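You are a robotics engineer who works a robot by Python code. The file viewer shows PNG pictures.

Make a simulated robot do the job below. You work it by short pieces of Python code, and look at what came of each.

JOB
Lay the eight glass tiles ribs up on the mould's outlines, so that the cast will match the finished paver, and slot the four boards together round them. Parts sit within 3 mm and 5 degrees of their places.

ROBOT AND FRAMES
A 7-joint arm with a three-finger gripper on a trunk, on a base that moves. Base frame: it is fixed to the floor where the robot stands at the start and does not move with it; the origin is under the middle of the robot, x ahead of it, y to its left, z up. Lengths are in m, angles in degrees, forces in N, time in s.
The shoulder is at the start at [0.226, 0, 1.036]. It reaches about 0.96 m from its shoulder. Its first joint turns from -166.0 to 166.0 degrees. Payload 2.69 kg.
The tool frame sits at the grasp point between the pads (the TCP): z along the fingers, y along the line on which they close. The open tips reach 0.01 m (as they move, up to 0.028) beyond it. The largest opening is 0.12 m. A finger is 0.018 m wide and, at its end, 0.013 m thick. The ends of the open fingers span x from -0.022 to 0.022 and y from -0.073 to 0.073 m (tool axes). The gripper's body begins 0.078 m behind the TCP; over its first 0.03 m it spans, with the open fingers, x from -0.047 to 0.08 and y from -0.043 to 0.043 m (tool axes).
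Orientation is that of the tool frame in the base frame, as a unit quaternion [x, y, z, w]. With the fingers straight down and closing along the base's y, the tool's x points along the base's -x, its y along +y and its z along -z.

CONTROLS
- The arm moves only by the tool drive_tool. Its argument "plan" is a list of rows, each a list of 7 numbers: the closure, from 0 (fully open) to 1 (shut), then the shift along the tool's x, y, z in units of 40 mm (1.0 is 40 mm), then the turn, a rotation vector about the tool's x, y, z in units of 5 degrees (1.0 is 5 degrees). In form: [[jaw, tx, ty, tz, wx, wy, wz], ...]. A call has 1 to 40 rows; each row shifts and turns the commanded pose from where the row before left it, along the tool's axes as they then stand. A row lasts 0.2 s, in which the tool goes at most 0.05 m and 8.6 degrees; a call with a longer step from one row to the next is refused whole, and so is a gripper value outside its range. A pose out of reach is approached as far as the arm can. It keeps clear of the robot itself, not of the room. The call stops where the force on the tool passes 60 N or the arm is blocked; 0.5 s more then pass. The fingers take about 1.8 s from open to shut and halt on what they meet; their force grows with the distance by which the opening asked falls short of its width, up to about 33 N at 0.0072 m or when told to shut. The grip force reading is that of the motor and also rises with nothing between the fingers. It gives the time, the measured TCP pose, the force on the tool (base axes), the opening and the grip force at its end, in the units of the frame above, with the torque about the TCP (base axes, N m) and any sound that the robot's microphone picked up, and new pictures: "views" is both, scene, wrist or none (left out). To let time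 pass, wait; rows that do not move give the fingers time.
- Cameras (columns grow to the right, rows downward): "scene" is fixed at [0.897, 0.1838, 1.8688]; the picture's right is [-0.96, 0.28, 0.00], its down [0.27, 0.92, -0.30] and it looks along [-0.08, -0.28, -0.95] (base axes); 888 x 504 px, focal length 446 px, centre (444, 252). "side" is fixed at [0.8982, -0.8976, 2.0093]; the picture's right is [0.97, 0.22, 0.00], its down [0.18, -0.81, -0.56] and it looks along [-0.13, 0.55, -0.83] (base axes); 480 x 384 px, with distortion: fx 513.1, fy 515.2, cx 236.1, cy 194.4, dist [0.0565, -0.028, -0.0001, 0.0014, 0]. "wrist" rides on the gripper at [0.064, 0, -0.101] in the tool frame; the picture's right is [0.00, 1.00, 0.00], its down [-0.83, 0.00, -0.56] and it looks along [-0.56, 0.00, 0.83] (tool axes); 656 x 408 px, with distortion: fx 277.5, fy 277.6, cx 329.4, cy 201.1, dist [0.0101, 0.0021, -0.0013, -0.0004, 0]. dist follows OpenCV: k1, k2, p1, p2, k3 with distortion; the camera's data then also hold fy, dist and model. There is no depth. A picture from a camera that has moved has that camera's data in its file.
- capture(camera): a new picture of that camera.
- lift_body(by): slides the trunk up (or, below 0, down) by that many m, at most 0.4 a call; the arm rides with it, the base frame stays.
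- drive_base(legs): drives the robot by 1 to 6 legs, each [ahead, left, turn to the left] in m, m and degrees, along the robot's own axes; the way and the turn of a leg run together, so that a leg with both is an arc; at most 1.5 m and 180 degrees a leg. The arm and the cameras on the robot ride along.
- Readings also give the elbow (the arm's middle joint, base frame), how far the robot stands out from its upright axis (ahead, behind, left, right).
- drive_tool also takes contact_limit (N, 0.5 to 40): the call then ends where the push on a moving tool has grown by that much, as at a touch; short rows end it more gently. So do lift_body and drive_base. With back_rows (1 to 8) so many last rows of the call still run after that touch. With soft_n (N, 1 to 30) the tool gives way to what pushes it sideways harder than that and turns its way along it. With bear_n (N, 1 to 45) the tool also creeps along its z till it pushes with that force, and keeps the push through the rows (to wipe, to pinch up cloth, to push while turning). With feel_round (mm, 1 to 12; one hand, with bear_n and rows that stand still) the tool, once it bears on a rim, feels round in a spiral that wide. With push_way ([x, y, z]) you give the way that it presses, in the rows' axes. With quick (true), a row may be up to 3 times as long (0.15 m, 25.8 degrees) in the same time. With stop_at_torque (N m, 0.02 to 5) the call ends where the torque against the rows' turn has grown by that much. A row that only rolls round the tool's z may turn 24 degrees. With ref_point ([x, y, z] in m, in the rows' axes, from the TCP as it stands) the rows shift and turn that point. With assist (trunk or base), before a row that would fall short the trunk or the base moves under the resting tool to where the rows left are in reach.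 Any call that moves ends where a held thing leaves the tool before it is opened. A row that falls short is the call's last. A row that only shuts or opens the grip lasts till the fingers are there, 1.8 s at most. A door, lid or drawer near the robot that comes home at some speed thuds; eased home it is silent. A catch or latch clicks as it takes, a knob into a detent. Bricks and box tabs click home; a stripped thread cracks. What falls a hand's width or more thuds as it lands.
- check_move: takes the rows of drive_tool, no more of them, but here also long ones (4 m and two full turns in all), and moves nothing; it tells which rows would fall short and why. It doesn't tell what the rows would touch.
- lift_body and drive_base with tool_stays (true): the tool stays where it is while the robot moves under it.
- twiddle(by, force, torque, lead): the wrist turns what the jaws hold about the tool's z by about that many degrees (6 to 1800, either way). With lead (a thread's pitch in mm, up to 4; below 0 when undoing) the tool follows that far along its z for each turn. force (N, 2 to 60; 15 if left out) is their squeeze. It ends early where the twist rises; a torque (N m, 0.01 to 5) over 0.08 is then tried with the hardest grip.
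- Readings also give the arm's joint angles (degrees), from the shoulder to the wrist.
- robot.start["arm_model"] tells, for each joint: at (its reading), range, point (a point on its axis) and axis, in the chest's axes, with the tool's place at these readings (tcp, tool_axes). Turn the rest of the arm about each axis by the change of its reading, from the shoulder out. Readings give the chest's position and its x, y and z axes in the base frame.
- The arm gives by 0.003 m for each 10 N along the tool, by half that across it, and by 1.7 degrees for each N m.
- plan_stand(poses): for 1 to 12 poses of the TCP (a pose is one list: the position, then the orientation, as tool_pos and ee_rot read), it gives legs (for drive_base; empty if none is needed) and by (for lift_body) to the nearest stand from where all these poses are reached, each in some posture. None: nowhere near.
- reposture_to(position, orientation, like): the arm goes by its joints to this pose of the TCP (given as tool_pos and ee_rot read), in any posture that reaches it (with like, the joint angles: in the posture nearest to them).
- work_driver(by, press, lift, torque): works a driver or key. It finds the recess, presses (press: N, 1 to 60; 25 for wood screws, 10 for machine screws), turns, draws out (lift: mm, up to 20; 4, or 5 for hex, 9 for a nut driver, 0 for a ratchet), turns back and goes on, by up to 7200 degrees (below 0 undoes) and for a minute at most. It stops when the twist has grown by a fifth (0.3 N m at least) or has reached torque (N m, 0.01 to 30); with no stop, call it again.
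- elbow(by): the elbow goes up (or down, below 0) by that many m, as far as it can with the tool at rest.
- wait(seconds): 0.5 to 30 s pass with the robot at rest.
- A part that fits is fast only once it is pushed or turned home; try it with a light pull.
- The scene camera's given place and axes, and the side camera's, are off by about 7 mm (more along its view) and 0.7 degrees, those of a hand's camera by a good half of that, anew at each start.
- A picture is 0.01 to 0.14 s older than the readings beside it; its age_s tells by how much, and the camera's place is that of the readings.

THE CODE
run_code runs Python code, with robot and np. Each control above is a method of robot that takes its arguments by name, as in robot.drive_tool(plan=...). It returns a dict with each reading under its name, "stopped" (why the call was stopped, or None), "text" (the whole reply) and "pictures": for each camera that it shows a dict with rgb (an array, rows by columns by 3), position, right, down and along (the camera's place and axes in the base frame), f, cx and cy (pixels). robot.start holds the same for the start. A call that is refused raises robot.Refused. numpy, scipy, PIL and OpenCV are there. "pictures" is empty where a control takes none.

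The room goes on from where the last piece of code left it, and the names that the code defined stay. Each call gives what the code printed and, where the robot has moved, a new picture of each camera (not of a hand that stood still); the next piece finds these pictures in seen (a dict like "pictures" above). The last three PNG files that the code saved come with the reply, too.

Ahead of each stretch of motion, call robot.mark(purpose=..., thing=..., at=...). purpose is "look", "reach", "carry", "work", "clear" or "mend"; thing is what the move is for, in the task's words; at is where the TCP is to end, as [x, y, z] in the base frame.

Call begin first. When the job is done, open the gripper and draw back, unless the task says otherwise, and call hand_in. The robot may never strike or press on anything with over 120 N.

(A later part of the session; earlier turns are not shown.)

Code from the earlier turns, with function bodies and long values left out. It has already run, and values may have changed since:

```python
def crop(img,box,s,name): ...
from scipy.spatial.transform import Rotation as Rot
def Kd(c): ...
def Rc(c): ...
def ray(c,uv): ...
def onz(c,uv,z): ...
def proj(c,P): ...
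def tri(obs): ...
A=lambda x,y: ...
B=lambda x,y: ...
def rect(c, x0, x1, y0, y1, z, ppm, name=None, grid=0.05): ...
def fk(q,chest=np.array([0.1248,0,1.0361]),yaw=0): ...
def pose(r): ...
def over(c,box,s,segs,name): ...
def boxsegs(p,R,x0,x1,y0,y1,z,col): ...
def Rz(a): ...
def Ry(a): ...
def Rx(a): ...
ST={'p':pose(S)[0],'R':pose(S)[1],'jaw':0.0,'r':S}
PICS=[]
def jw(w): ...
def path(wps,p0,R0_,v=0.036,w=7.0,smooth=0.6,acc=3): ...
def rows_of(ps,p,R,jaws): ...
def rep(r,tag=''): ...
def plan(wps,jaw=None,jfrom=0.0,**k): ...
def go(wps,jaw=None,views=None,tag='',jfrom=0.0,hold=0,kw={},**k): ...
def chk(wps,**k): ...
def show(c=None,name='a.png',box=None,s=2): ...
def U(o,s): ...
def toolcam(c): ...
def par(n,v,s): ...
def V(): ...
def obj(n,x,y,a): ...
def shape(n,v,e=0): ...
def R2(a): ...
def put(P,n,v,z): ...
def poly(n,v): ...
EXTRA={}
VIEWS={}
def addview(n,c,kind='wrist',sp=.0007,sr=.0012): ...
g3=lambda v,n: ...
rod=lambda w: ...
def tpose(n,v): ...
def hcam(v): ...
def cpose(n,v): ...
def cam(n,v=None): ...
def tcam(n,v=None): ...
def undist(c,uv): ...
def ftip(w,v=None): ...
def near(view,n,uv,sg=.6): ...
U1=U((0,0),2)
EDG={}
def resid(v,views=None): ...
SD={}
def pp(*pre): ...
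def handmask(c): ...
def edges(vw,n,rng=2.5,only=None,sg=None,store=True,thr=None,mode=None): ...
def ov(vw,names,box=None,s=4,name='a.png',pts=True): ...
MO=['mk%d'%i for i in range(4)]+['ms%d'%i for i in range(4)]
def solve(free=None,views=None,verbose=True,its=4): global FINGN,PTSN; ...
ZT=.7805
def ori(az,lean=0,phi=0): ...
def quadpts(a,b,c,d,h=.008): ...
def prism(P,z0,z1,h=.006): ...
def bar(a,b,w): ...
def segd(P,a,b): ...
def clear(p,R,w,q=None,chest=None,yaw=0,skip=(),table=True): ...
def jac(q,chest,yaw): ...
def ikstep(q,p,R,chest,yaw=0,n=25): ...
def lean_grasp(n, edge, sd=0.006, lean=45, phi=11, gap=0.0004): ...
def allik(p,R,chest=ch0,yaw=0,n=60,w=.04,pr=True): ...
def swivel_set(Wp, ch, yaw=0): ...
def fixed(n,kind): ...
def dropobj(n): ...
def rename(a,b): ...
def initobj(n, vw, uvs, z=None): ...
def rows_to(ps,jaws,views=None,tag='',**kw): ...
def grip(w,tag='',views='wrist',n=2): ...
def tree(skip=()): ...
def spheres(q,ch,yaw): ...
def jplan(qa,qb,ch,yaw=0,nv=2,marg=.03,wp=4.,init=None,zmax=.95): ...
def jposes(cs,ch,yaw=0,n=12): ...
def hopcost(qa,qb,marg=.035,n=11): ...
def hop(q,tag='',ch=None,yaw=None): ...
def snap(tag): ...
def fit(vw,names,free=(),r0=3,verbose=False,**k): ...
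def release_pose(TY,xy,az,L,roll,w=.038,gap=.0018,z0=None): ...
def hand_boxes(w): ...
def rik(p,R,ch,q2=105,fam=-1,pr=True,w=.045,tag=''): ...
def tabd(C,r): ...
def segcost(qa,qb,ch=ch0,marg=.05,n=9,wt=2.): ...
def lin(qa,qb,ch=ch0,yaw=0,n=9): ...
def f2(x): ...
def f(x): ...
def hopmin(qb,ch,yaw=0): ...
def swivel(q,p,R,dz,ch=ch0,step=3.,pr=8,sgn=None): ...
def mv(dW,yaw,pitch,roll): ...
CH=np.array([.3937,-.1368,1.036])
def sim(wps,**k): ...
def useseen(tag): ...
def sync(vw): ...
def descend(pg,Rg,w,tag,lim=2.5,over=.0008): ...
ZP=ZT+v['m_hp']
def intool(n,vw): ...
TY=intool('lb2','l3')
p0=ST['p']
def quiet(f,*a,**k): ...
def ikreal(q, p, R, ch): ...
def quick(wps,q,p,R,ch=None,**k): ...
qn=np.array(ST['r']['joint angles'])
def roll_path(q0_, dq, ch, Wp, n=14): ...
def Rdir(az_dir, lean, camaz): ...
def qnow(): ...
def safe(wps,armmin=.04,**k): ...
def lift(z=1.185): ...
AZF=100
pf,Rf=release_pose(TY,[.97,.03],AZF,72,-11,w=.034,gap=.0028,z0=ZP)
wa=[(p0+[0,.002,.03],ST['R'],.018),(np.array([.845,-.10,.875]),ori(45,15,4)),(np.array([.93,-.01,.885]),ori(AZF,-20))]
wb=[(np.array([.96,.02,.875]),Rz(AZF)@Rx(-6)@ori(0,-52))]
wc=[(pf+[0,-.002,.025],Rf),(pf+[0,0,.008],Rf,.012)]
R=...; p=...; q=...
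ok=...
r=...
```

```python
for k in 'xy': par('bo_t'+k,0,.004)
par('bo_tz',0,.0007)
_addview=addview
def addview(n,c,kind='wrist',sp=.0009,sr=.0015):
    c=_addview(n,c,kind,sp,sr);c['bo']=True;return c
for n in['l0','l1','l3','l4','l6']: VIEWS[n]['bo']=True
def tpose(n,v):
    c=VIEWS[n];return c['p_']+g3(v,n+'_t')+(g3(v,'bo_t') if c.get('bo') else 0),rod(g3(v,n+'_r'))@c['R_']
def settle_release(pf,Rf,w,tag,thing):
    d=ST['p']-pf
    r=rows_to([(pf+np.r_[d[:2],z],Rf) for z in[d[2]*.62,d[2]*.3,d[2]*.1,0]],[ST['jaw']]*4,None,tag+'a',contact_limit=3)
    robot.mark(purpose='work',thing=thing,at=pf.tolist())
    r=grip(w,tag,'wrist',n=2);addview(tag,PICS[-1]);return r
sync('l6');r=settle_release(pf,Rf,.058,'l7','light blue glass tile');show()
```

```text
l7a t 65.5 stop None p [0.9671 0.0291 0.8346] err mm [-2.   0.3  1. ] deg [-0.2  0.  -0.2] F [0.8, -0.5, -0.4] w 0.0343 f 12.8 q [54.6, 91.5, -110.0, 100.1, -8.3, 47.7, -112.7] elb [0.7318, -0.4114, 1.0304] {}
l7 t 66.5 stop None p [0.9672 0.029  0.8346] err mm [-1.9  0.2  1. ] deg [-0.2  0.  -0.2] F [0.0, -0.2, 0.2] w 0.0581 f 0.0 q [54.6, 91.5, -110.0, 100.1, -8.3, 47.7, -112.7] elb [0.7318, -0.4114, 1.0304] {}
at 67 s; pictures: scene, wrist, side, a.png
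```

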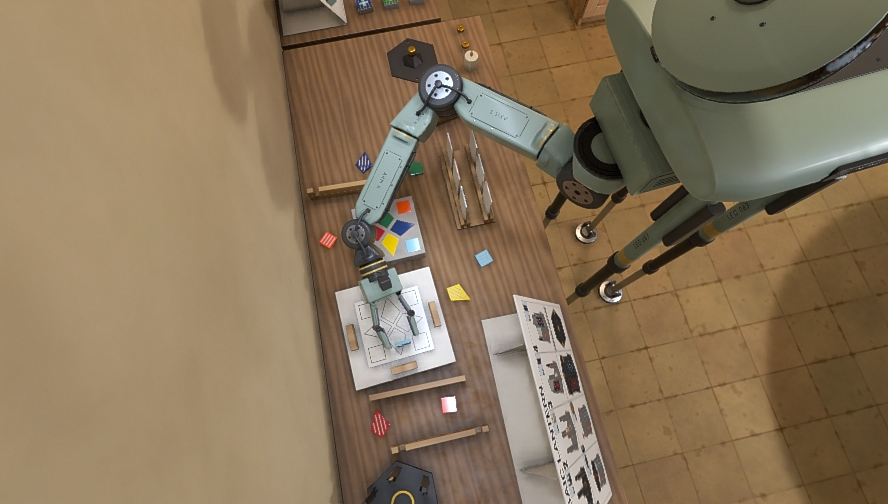

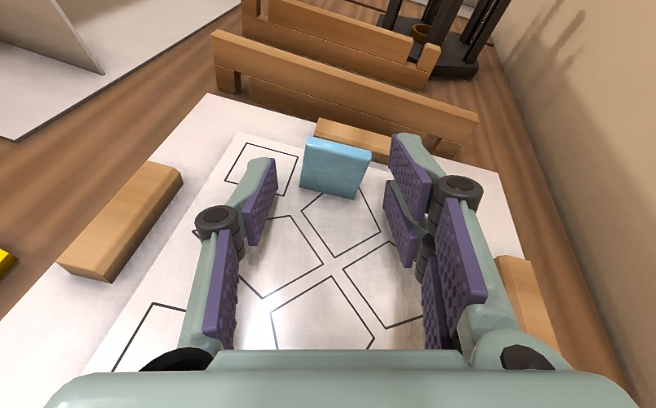

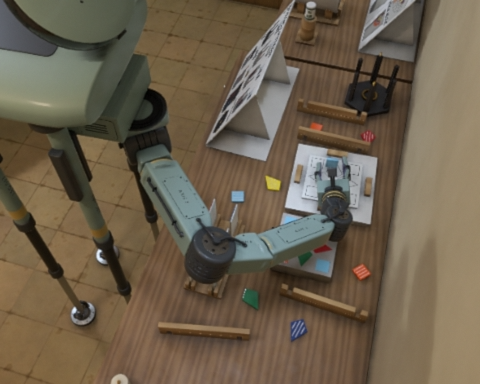

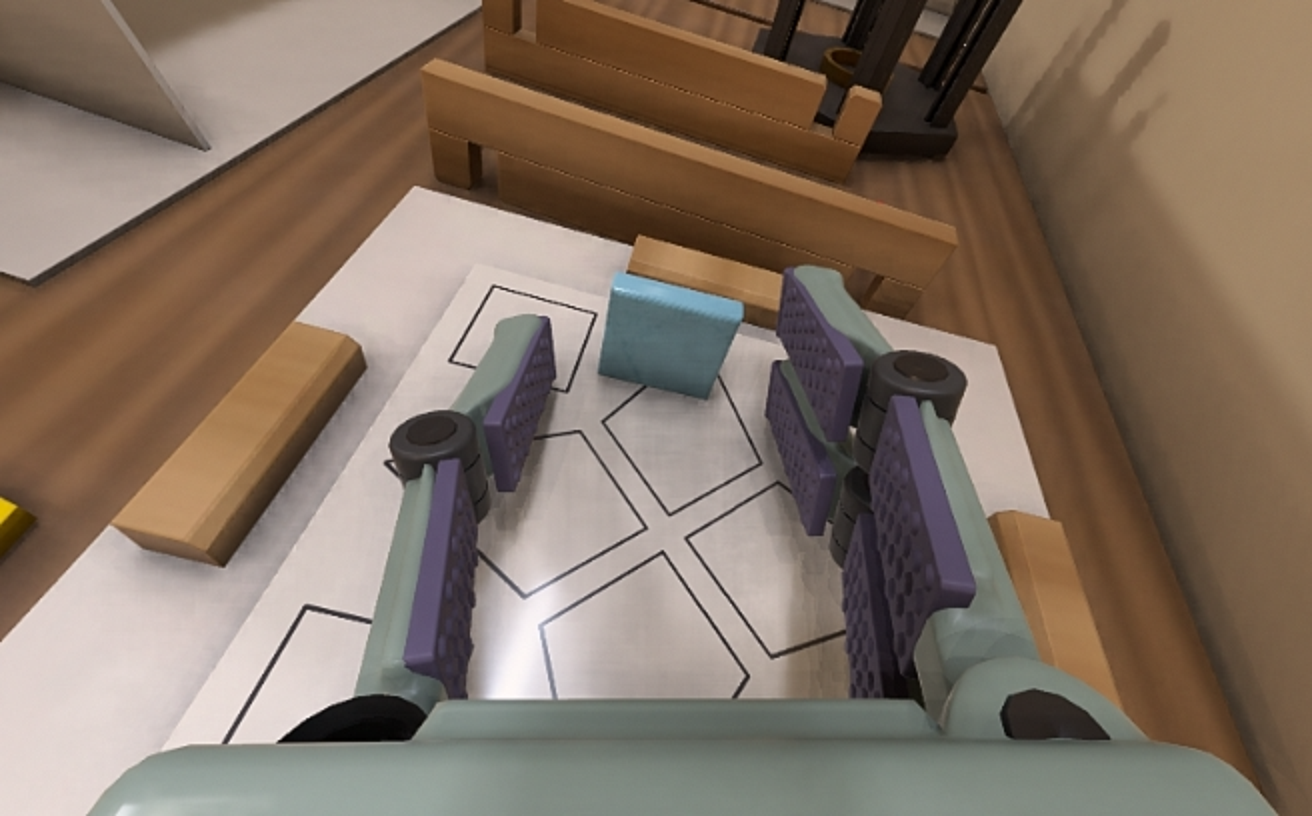

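```python
for vw in['l4','l6','l7']: fit(vw,['mk0','mk1','mk2','ms0','ms1','ms2','ms3','mk3']+(['yel'] if vw=='l4' else []) if vw!='l6' else ['mk0','mk2','ms1','ms2','mk3'],r0=4)
EDG.pop(('l4','mk2'),None);EDG.pop(('l7','mk1'),None)
solve(['bo','l0','l1','l4','l6','l7']);pp('bo','l0','l1','l4','l6','l7')
F_=onz(cam('l7'),[U1(598,374),U1(710,399)],ZP);print(F_,np.linalg.norm(F_[1]-F_[0]))
sync('l7');fc=F_.mean(0);e=(F_[1]-F_[0])/np.linalg.norm(F_[1]-F_[0]);azs=np.degrees(np.arctan2(e[1],e[0]))+90;nb=np.array([-e[1],e[0],0]);print(azs)
# the double finger's rear edge (x=-0.022) pushes at the tile's middle
Rs=ori(azs,-5);ws=.014
def tcp_for(s,h): return fc+nb*s+[0,0,h]-Rs@[-.022,ws/2+.004,ftip(ws)]
wp=[(ST['p']+[0,0,.04],Rz(AZF)@Rx(-8)@ori(0,-62),.02),(tcp_for(.012,.062),ori(azs,-25)),(tcp_for(.022,.048),Rs),(tcp_for(.020,.027),Rs,.012),(tcp_for(-.008,.027),Rs,.008)]
sim(wp,w=.03);safe(wp)
for p,R in path(wp,ST['p'],ST['R']):
    c=p+R@[-.022,.012,.027]-fc;print((np.array([c@e,c@nb,c[2]])*1e3).round(0),end=' ')
```

```text
l4 {'mk0': 36, 'mk1': 46, 'mk2': 13, 'ms0': 56, 'ms1': 52, 'ms2': 42, 'ms3': 0, 'mk3': 0, 'yel': 54} pose-cmd mm [-0.8  0.9  0.9]
l6 {'mk0': 23, 'mk2': 23, 'ms1': 22, 'ms2': 11, 'mk3': 25} pose-cmd mm [-0.9 -1.2 -0.6]
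l7 {'mk0': 28, 'mk1': 43, 'mk2': 30, 'ms0': 0, 'ms1': 41, 'ms2': 9, 'ms3': 0, 'mk3': 31} pose-cmd mm [-0.2 -0.7  0.4]
rms 0.54 med 0.23 4315
bo_tx=0.0014(0.0003)  bo_ty=-0.0002(0.0002)  bo_tz=0.0004(0.0001)
l0_tx=-0.0007(0.0003)  l0_rx=-0.0003(0.0011)  l0_ty=-0.0007(0.0002)  l0_ry=0.0009(0.0011)  l0_tz=-0.0010(0.0003)  l0_rz=0.0003(0.0006)
l1_tx=0.0002(0.0003)  l1_rx=0.0003(0.0008)  l1_ty=0.0002(0.0002)  l1_ry=-0.0001(0.0008)  l1_tz=0.0001(0.0001)  l1_rz=0.0024(0.0009)
l4_tx=0.0014(0.0003)  l4_rx=-0.0009(0.0011)  l4_ty=-0.0001(0.0002)  l4_ry=0.0014(0.0008)  l4_tz=0.0002(0.0001)  l4_rz=0.0005(0.0004)
l6_tx=0.0006(0.0003)  l6_rx=-0.0003(0.0010)  l6_ty=-0.0003(0.0002)  l6_ry=-0.0004(0.0011)  l6_tz=-0.0008(0.0002)  l6_rz=0.0009(0.0007)
l7_tx=-0.0001(0.0003)  l7_rx=0.0000(0.0011)  l7_ty=-0.0003(0.0002)  l7_ry=-0.0001(0.0014)  l7_tz=-0.0018(0.0002)  l7_rz=0.0002(0.0007)
[[0.9496 0.0565 0.8051]
 [0.9839 0.0582 0.8051]] 0.0343612555249255
92.71829543647557
n 18 err 0.0000 q [  26.  124. -110.  103.  -56.   61.  -30.] elb [ 0.783 -0.241  1.227] {'mould': (0.009, 0), 'cleat': (0.014, 0)}
  pred {'n': 18, 'arm': 0.072, 'elbz': 1.044, 'err': 0.0, 'lim': 1} [ 30. 112. -99. 103. -68.  72. -24.]
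[16. -9.  8.] [ 16. -11.  20.] [ 15. -12.  34.] [13. -7. 41.] [11. -1. 43.] [ 8.  6. 47.] [ 6. 12. 50.] [ 3. 18. 54.] [ 1. 22. 55.] [ 1. 22. 53.] [ 1. 22. 50.] [ 1. 21. 43.] [ 1. 20. 34.] [ 1. 15. 28.] [ 1.  8. 28.] [ 1. -0. 28.] [ 1. -5. 28.] [ 1. -8. 28.]
at 67 s; pictures: none, as the robot has not moved
```

```python
ws=.044
wp=[(ST['p']+[0,0,.045],Rz(AZF)@Rx(-8)@ori(0,-62),.02),(tcp_for(.012,.064),ori(azs,-25)),(tcp_for(.022,.048),Rs),(tcp_for(.020,.027),Rs,.012),(tcp_for(-.008,.027),Rs,.007)]
for p,R in path(wp,ST['p'],ST['R']):
    c=p+R@[-.022,.026,.027]-fc;print((np.array([c@e,c@nb,c[2]])*1e3).round(0),end=' ')
robot.mark(purpose='mend',thing='light blue glass tile',at=wp[-1][0].tolist())
if safe(wp):
    r=go(wp,jaw=jw(ws),jfrom=.25,views='wrist',tag='l8',hold=2);addview('l8',PICS[-1]);show()
```

```text
[29. -7. 11.] [29. -9. 22.] [ 29. -10.  38.] [26. -7. 46.] [21. -1. 48.] [16.  5. 50.] [11. 11. 53.] [ 6. 16. 56.] [ 2. 21. 58.] [ 0. 22. 56.] [ 0. 22. 52.] [ 0. 22. 47.] [ 0. 21. 38.] [ 0. 18. 30.] [ 0. 12. 28.] [ 0.  5. 28.] [-0. -1. 28.] [ 0. -6. 28.] [ 0. -8. 28.]   pred {'n': 19, 'arm': 0.071, 'elbz': 1.042, 'err': 0.0, 'lim': 1} [ 31. 112. -98. 106. -69.  72. -21.]
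l8 t 70.8 stop None p [0.9388 0.069  0.8617] err mm [-1.5  1.4  0.3] deg [ 0.2  0.  -0. ] F [-0.2, 1.0, 0.3] w 0.0444 f 0.1 q [30.9, 111.8, -96.8, 106.6, -68.8, 73.0, -20.9] elb [0.7998, -0.2787, 1.1603] {}
at 71 s; pictures: scene, wrist, side, a.png
```

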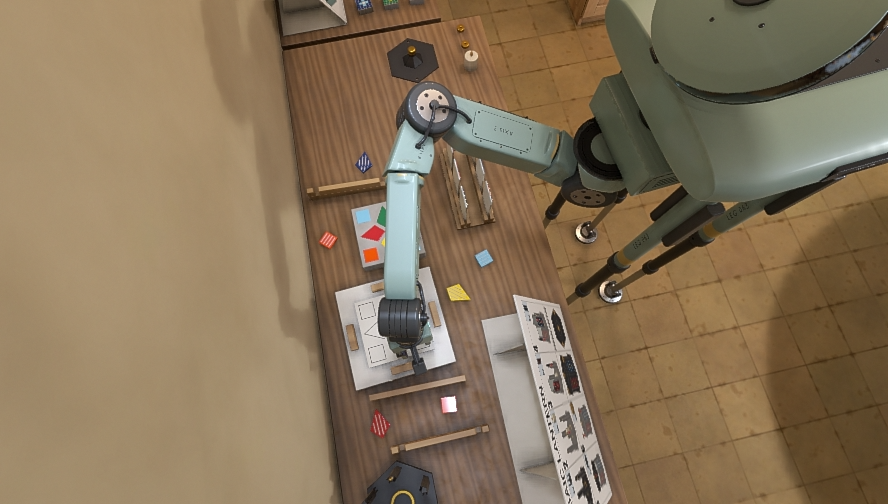

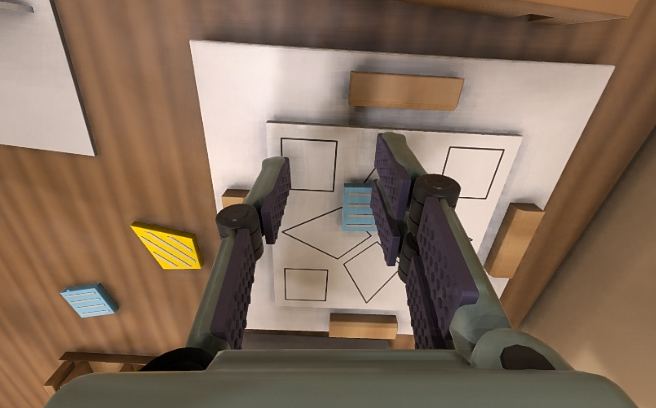

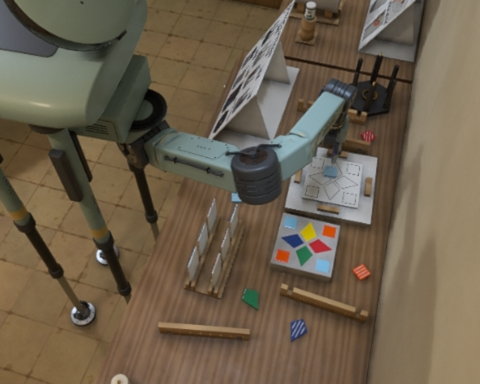

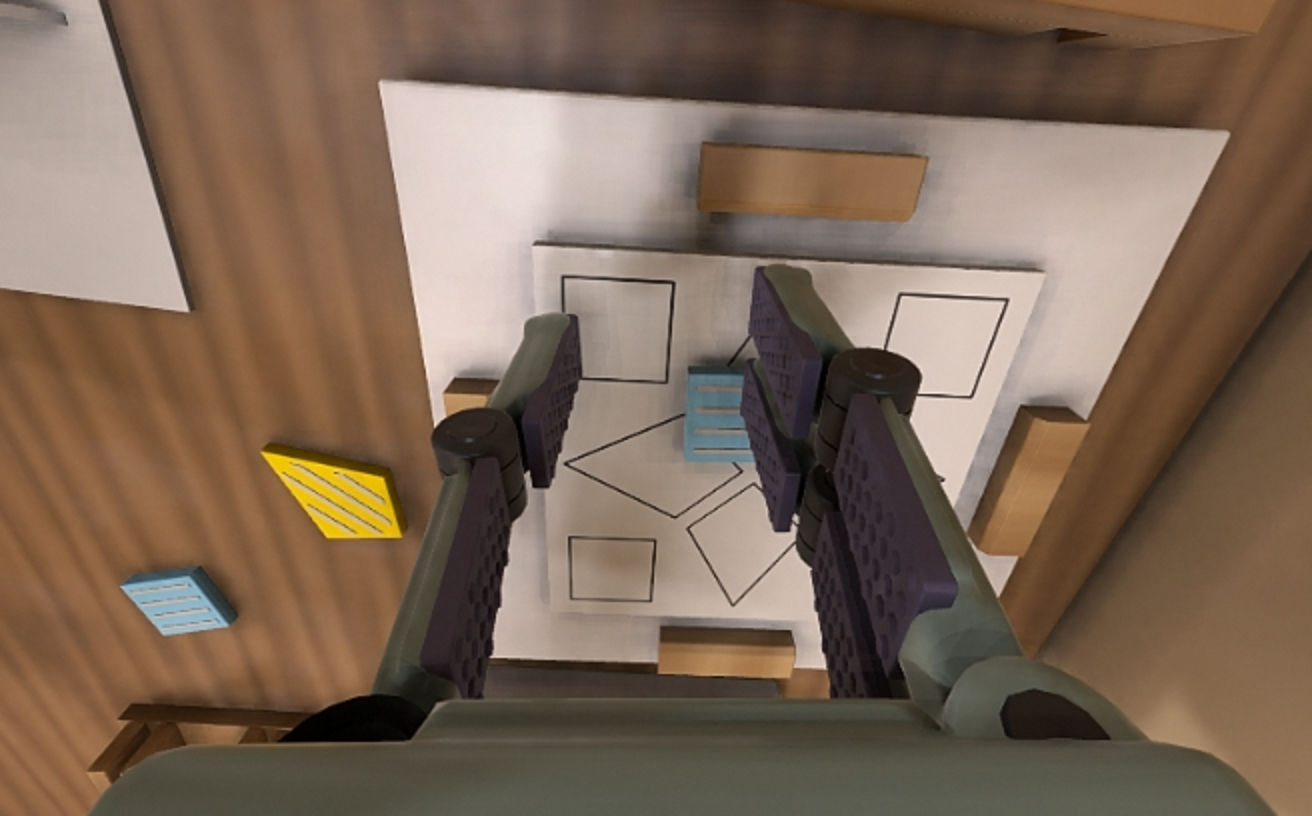

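```python
fit('l8',['mk2','mk3','ms0','ms1','ms2','yel','lb1'],r0=4);ZP=ZT+V()['m_hp']
P=onz(cam('l8'),[U1(689,374),U1(684,461)],ZP+.0063)[:,:2];d=(P[0]-P[1]);d/=np.linalg.norm(d);c=P.mean(0)+np.array([d[1],-d[0]])*.0168
obj('lb2.m',c[0],c[1],np.degrees(np.arctan2(d[1],d[0])));fit('l8',['lb2.m'],['lb2.m'],r0=2);pp('lb2.m')
ov('l8',['lb2.m','mk2','ms1'],name='a.png')
def surf(n): return ZP if n.endswith('.m') else ZT
def sq_grasp(n,az0,gap=.001,lean=0,phi=0):
    v=V();a=v[n+'_a'];az=a+90*np.round((az0-a)/90);R=ori(az,lean,phi)
    p=np.array([v[n+'_x'],v[n+'_y'],0])-R@[0,0,ftip(.034)]*[1,1,0]
    low=min((R@[x,y,ftip(.036)])[2] for x,ys in[(.022,(.018,.031)),(-.022,(.018,.031)),(.009,(-.018,-.031)),(-.009,(-.018,-.031))] for y in ys)
    p[2]=surf(n)+gap-low;return p,R
pg,Rg=sq_grasp('lb2.m',90);print(pg)
```

```text
l8 {'mk2': 43, 'mk3': 33, 'ms0': 35, 'ms1': 44, 'ms2': 47, 'yel': 42, 'lb1': 41} pose-cmd mm [0.5 2.3 1.3]
l8 {'lb2.m': 20} pose-cmd mm [0.5 2.3 1.3]
lb2.m_x=0.9664(0.0002)  lb2.m_y=0.0369(0.0002)  lb2.m_a=91.3739(0.9661)
[0.9664 0.0369 0.8339]
at 71 s; pictures: a.png
```

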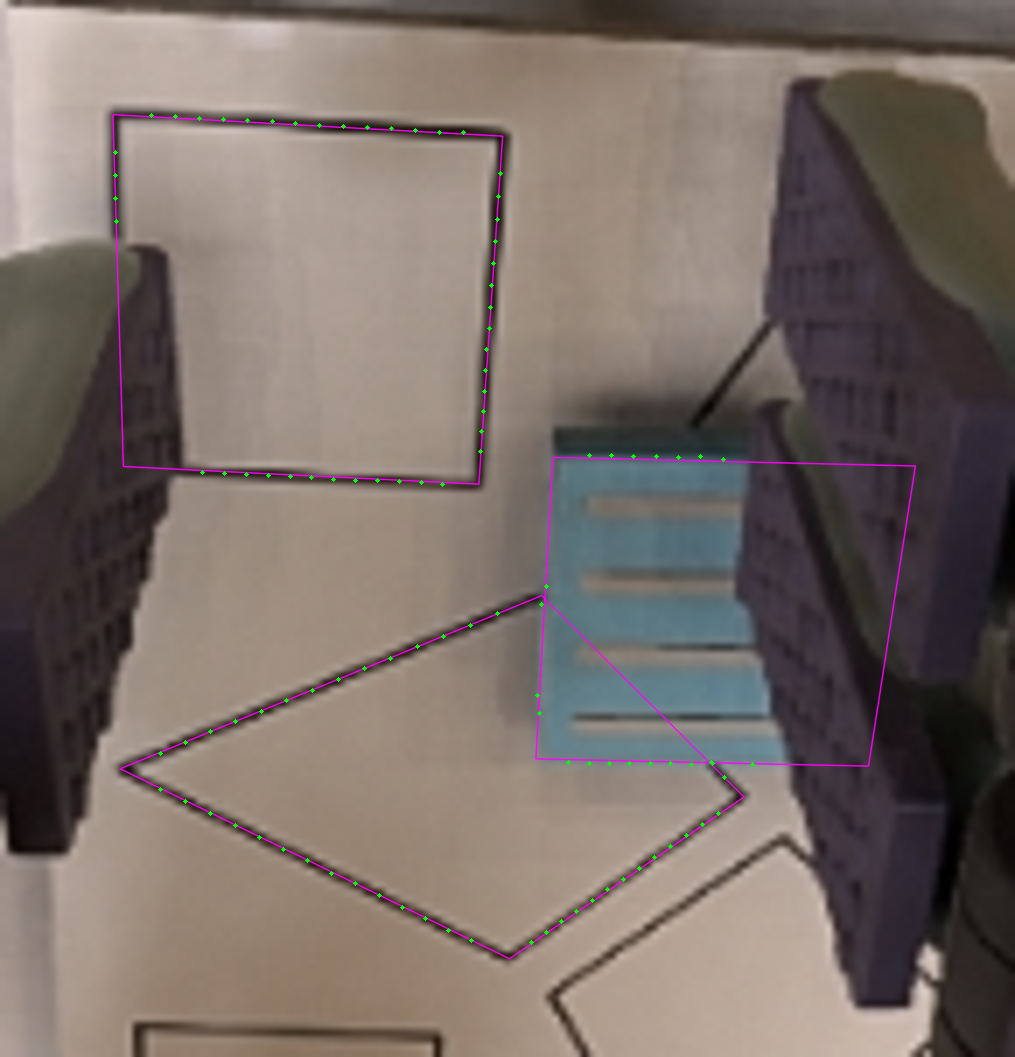

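```python
sync('l8');pg,Rg=sq_grasp('lb2.m',90,gap=.0013)
robot.mark(purpose='reach',thing='light blue glass tile',at=pg.tolist())
r=go([(pg+[0,0,.018],Rg,.02),(pg+[0,0,.005],Rg,.009),(pg,Rg,.004)],tag='l9')
r=grip(.0305,'l10');addview('l10',PICS[-1])
rename('lb2.m','lb2.1.m');obj('lb2.m',*[V()['lb2.1.m_'+s] for s in'xya'])
fit('l10',['ms0','ms1','ms2','ms3','mk2','mk0','mk3'],r0=4);fit('l10',['lb2.m'],['lb2.m'],r0=4);pp('lb2.m')
ov('l10',['lb2.m']+MO,box=(160,60,500,320),s=4)
```

```text
l9 t 72.4 stop None p [0.9645 0.0367 0.8348] err mm [-1.9 -0.2  0.6] deg [-0.1  0.1 -0.1] F [-0.4, -0.6, 1.0] w 0.0437 f 0.0 q [30.6, 108.1, -99.2, 102.9, -73.9, 77.4, -22.3] elb [0.8057, -0.2815, 1.1382] {}
l10 t 73.6 stop None p [0.9644 0.0367 0.835 ] err mm [-2.  -0.2  0.8] deg [ 0.   0.  -0.1] F [0.0, 0.2, 3.2] w 0.0345 f 12.9 q [30.6, 108.1, -99.3, 103.0, -74.0, 77.4, -22.2] elb [0.8057, -0.2815, 1.1382] {}
l10 {'ms0': 56, 'ms1': 53, 'ms2': 8, 'ms3': 0, 'mk2': 16, 'mk0': 0, 'mk3': 43} pose-cmd mm [0.1 0.3 1. ]
l10 {'lb2.m': 26} pose-cmd mm [0.1 0.3 1. ]
lb2.m_x=0.9664(0.0200)  lb2.m_y=0.0373(0.0005)  lb2.m_a=91.3939(0.4511)
at 74 s; pictures: scene, wrist, side, a.png
```

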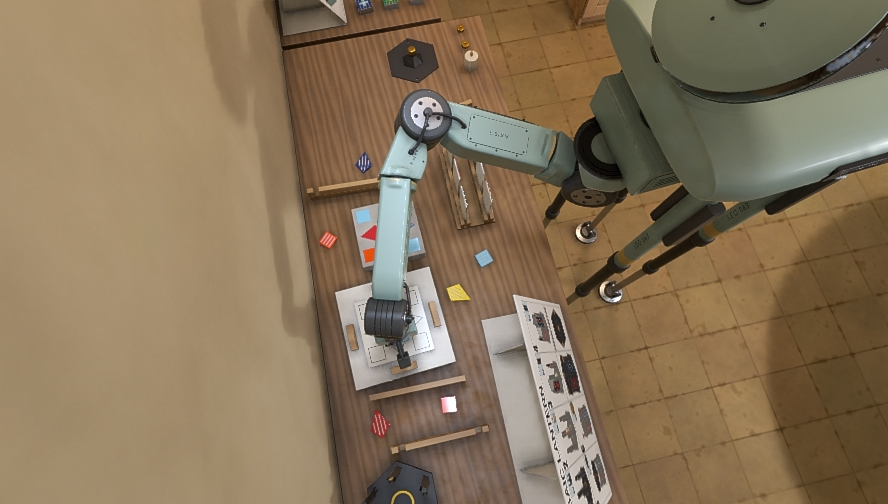

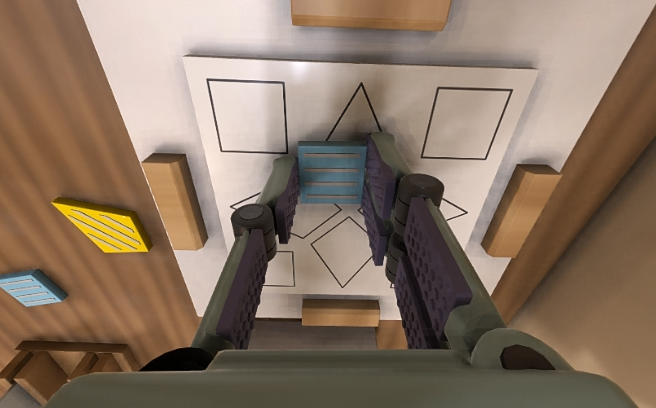

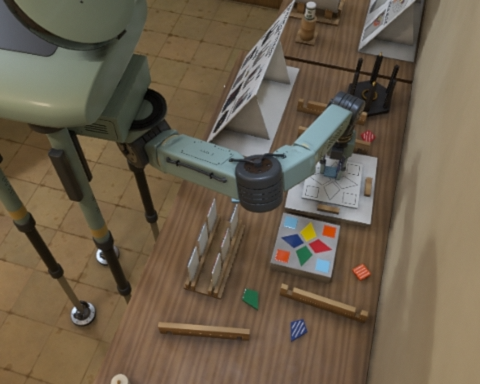

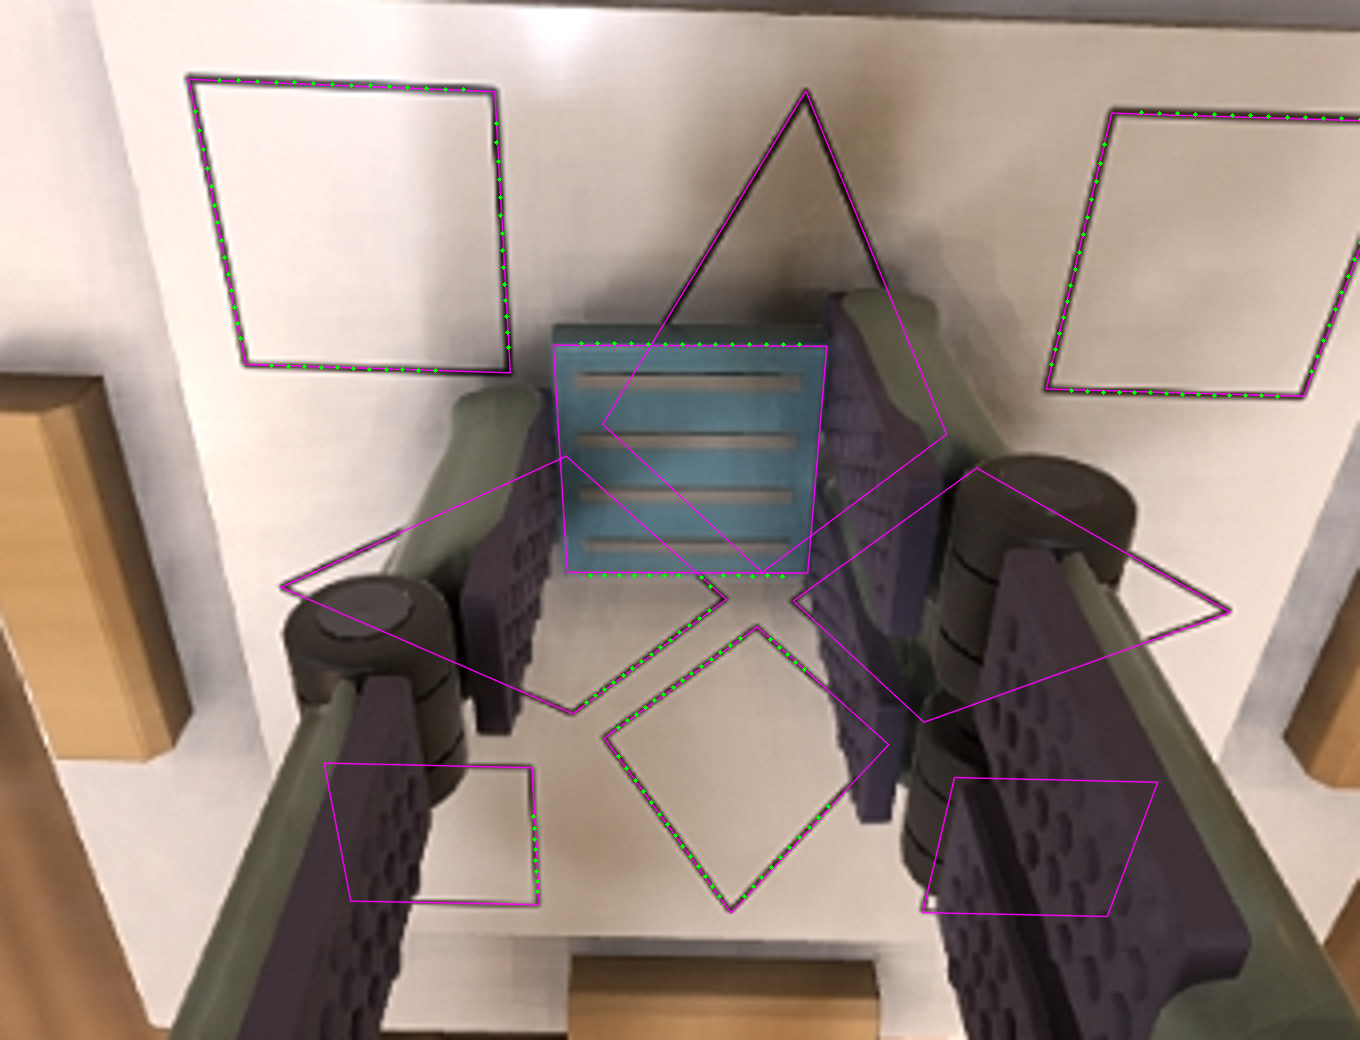

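```python
HELD={}
def hold(n,vw,centre_y=False):
    v=V();p,R=tpose(vw,v);c=(np.array([v[n+'_x'],v[n+'_y'],surf(n)])-p)@R
    if centre_y: c[1]=0
    HELD.update(n=n,c=c,R=R,a=v[n+'_a'],T=R.T@Rz(v[n+'_a']));print('held at',(c*1e3).round(1),'yaw in hand',(v[n+'_a']-np.degrees(np.arctan2(R[1,0],R[0,0]))).round(1))
def slot(k):
    v=V();i=int(k[2]);c=np.array([v['m_k']+v['kd'],0]) if k[1]=='k' else np.array([v['m_s']]*2)
    return R2(v['m_a']+90*i)@c+[v['m_x'],v['m_y']],v['m_a']+90*i
def place_pose(k,az0=None,dz=0):
    c,a=slot(k);R=Rz(a)@HELD['T'].T
    if k[1]=='s':
        az=np.degrees(np.arctan2(R[1,0],R[0,0]));R=Rz(90*np.round((az0-az)/90))@R
    return np.r_[c,ZP+dz]-R@HELD['c'],R
def heldpoly(vw):
    p,R=tpose(vw,V());P=np.c_[shape(HELD['n'],V()),np.full(4,V()['t'])];return p+(HELD['c']+P@HELD['T'].T)@R.T
def ovheld(vw,names,box=(160,60,500,320),s=4,name='a.png'):
    hp=heldpoly(vw);EXTRA['held']=lambda v:hp;ov(vw,names+['held'],box=box,s=s,name=name)
hold('lb2.m','l10',True);rename('lb2.m','lb2.2.m')
pp_,Rp=place_pose('ms0',90);print(pp_)
robot.mark(purpose='carry',thing='light blue glass tile',at=pp_.tolist())
sync('l10');wp=[(ST['p']+[.002,0,.012],ST['R'],.01),(pp_+[-.004,-.002,.014],Rp,.022),(pp_+[0,0,.004],Rp,.007)]
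r=go(wp,views='wrist',tag='l11');addview('l11',PICS[-1]);fit('l11',['mk0','mk1','mk2','ms1','ms2','ms3','mk3'],r0=4);ovheld('l11',MO)
```

```text
held at [ 0.1  0.  30.1] yaw in hand -0.3
[1.0302 0.0635 0.8352]
l11 t 75.5 stop None p [1.0288 0.0626 0.8367] err mm [-1.4 -0.9 -2.5] deg [ 0.   0.1 -0.2] F [0.6, -0.6, -1.1] w 0.0345 f 12.8 q [22.1, 105.5, -100.9, 86.6, -73.6, 80.6, -28.1] elb [0.8293, -0.2337, 1.1226] {}
l11 {'mk0': 28, 'mk1': 26, 'mk2': 32, 'ms1': 42, 'ms2': 19, 'ms3': 46, 'mk3': 0} pose-cmd mm [-0.3 -0.3 -1.3]
at 76 s; pictures: scene, wrist, side, a.png
```

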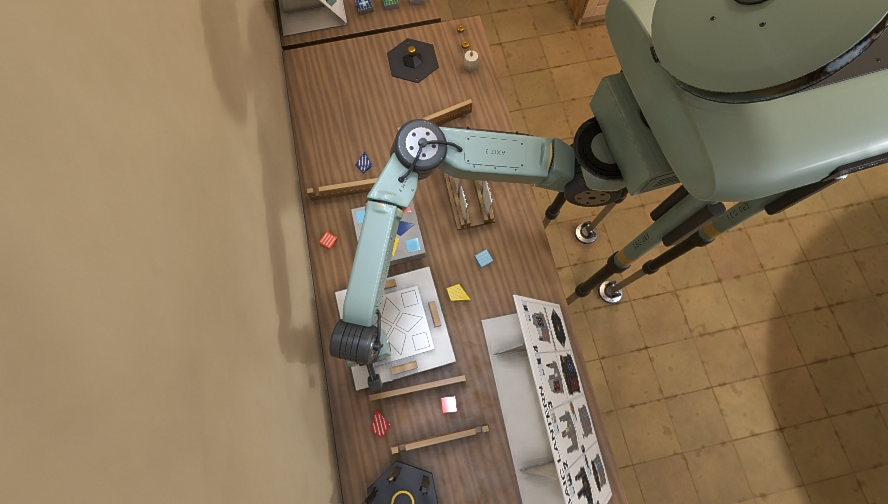

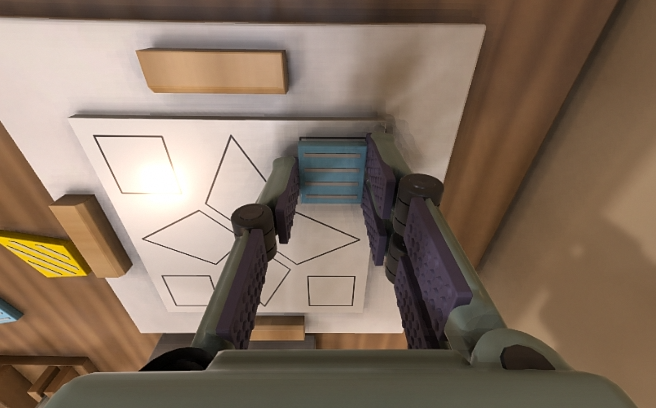

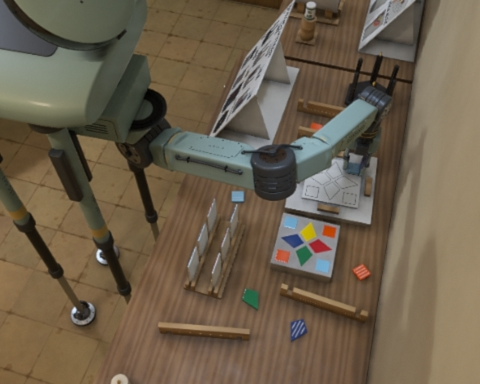

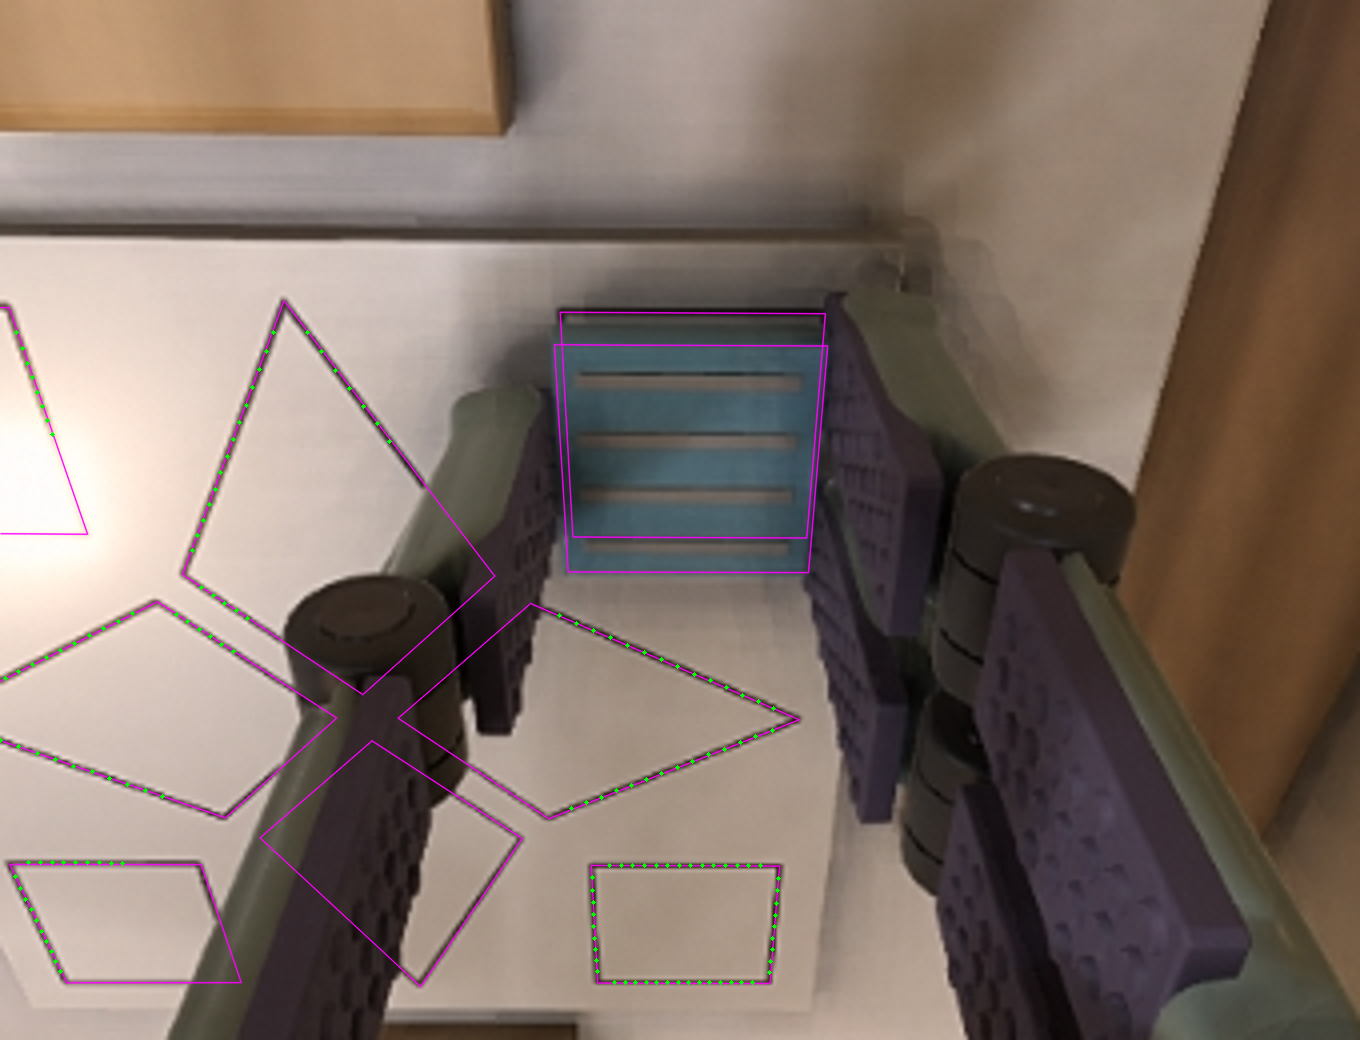

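```python
def setdown(k,az0,w,tag,dz=0.0,newname=None):
    pp_,Rp=place_pose(k,az0,dz);d=ST['p']-pp_
    ps=[(pp_+np.r_[d[:2]*a,d[2]*b],Rp) for a,b in[(.3,.6),(0,.25),(0,0),(0,0)]]
    r=rows_to(ps,[ST['jaw']]*4,None,tag+'a');r=grip(w,tag,'wrist',n=1);addview(tag,PICS[-1])
    c,a=slot(k);obj(newname,c[0],c[1],a);PLACED[newname]=k;return r
PLACED={}
def err(n):
    v=V();c,a=slot(PLACED[n]);per=90 if PLACED[n][1]=='s' else 360
    print(n,'off mm',((np.array([v[n+'_x'],v[n+'_y']])-c)*1e3).round(1),'deg',round((v[n+'_a']-a+per/2)%per-per/2,1),'sd',round(SD.get(n+'_x',0)*1e3,1),round(SD.get(n+'_y',0)*1e3,1))
sync('l11');r=setdown('ms0',90,.044,'l12',newname='lb2.m')
fit('l12',['mk0','mk1','mk2','ms1','ms2','ms3'],r0=4);fit('l12',['lb2.m'],['lb2.m'],r0=3);err('lb2.m');ov('l12',['lb2.m']+MO,box=(160,60,500,320),s=4)
```

```text
l12a t 76.4 stop None p [1.0289 0.0638 0.8344] err mm [-1.3  0.3 -0.8] deg [ 0.   0.1 -0.2] F [-1.3, -0.8, 1.0] w 0.0345 f 13.2 q [22.0, 105.4, -101.1, 86.7, -73.7, 80.4, -28.1] elb [0.8304, -0.2373, 1.1229] {}
l12 t 77.0 stop None p [1.0288 0.0638 0.8345] err mm [-1.4  0.3 -0.7] deg [ 0.   0.1 -0.2] F [0.6, 0.2, -0.5] w 0.0439 f 0.3 q [22.0, 105.4, -101.1, 86.7, -73.7, 80.4, -28.1] elb [0.8304, -0.2373, 1.1229] {}
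l12 {'mk0': 34, 'mk1': 21, 'mk2': 27, 'ms1': 41, 'ms2': 15, 'ms3': 46} pose-cmd mm [-0.2 -0.2  0.4]
l12 {'lb2.m': 50} pose-cmd mm [-0.2 -0.3  0.2]
lb2.m off mm [-0.5 -0.5] deg -0.3 sd 0.1 0.1
at 77 s; pictures: scene, wrist, side, a.png
```

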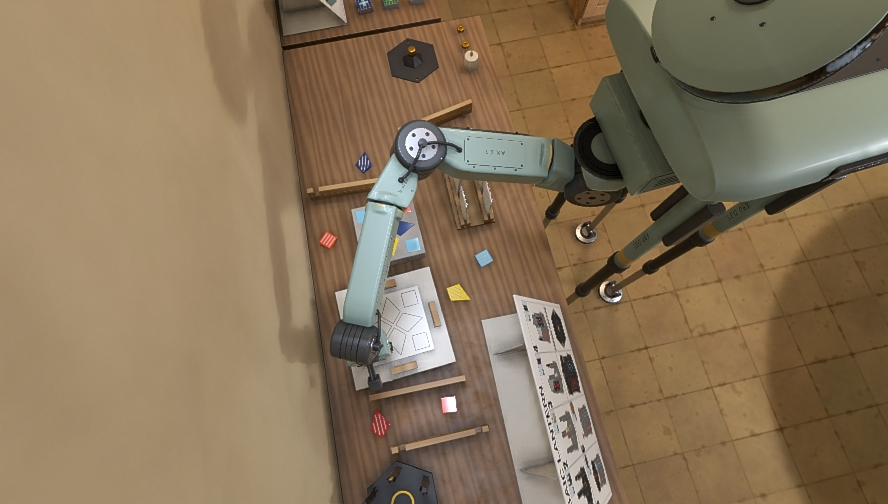

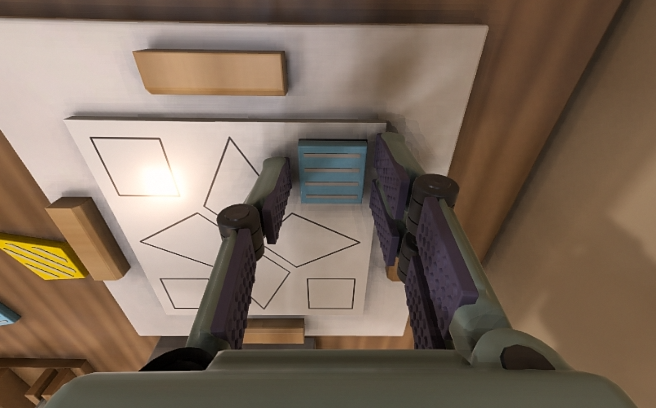

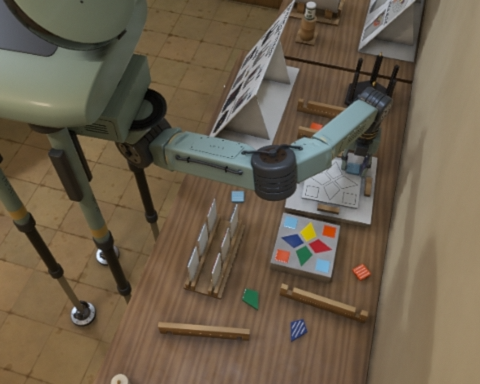

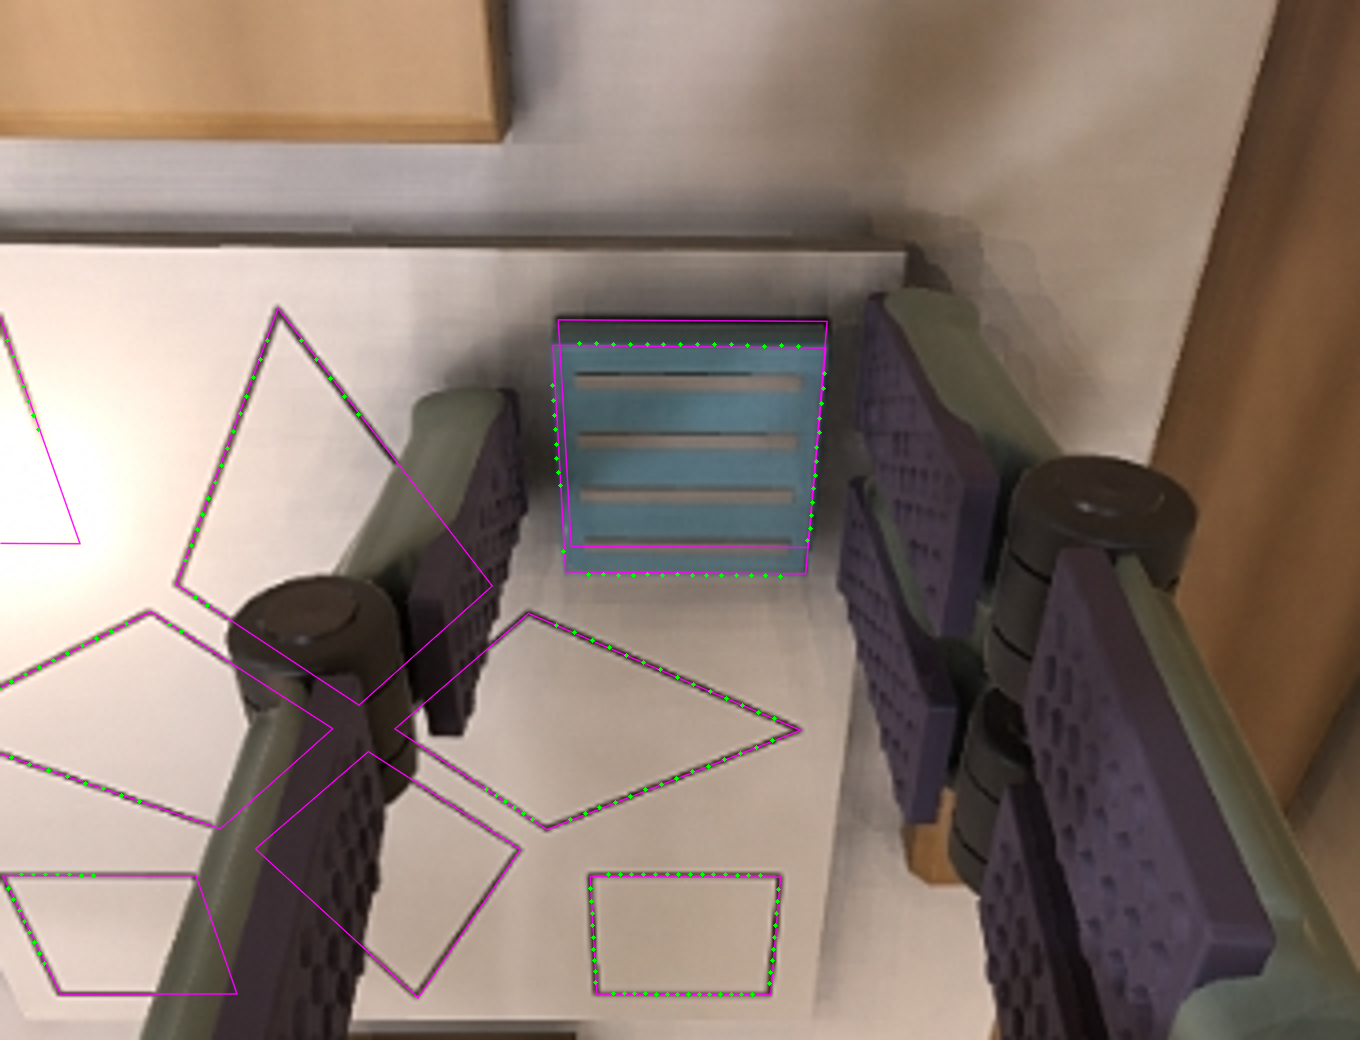

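```python
show(VIEWS['l7'],'a.png',(195,0,345,125),9);show(VIEWS['l7'],'b.png',(370,20,500,175),8);show(VIEWS['l0'],'c.png',(295,60,490,240),6)
```

```text
at 77 s; pictures: a.png, b.png, c.png
```

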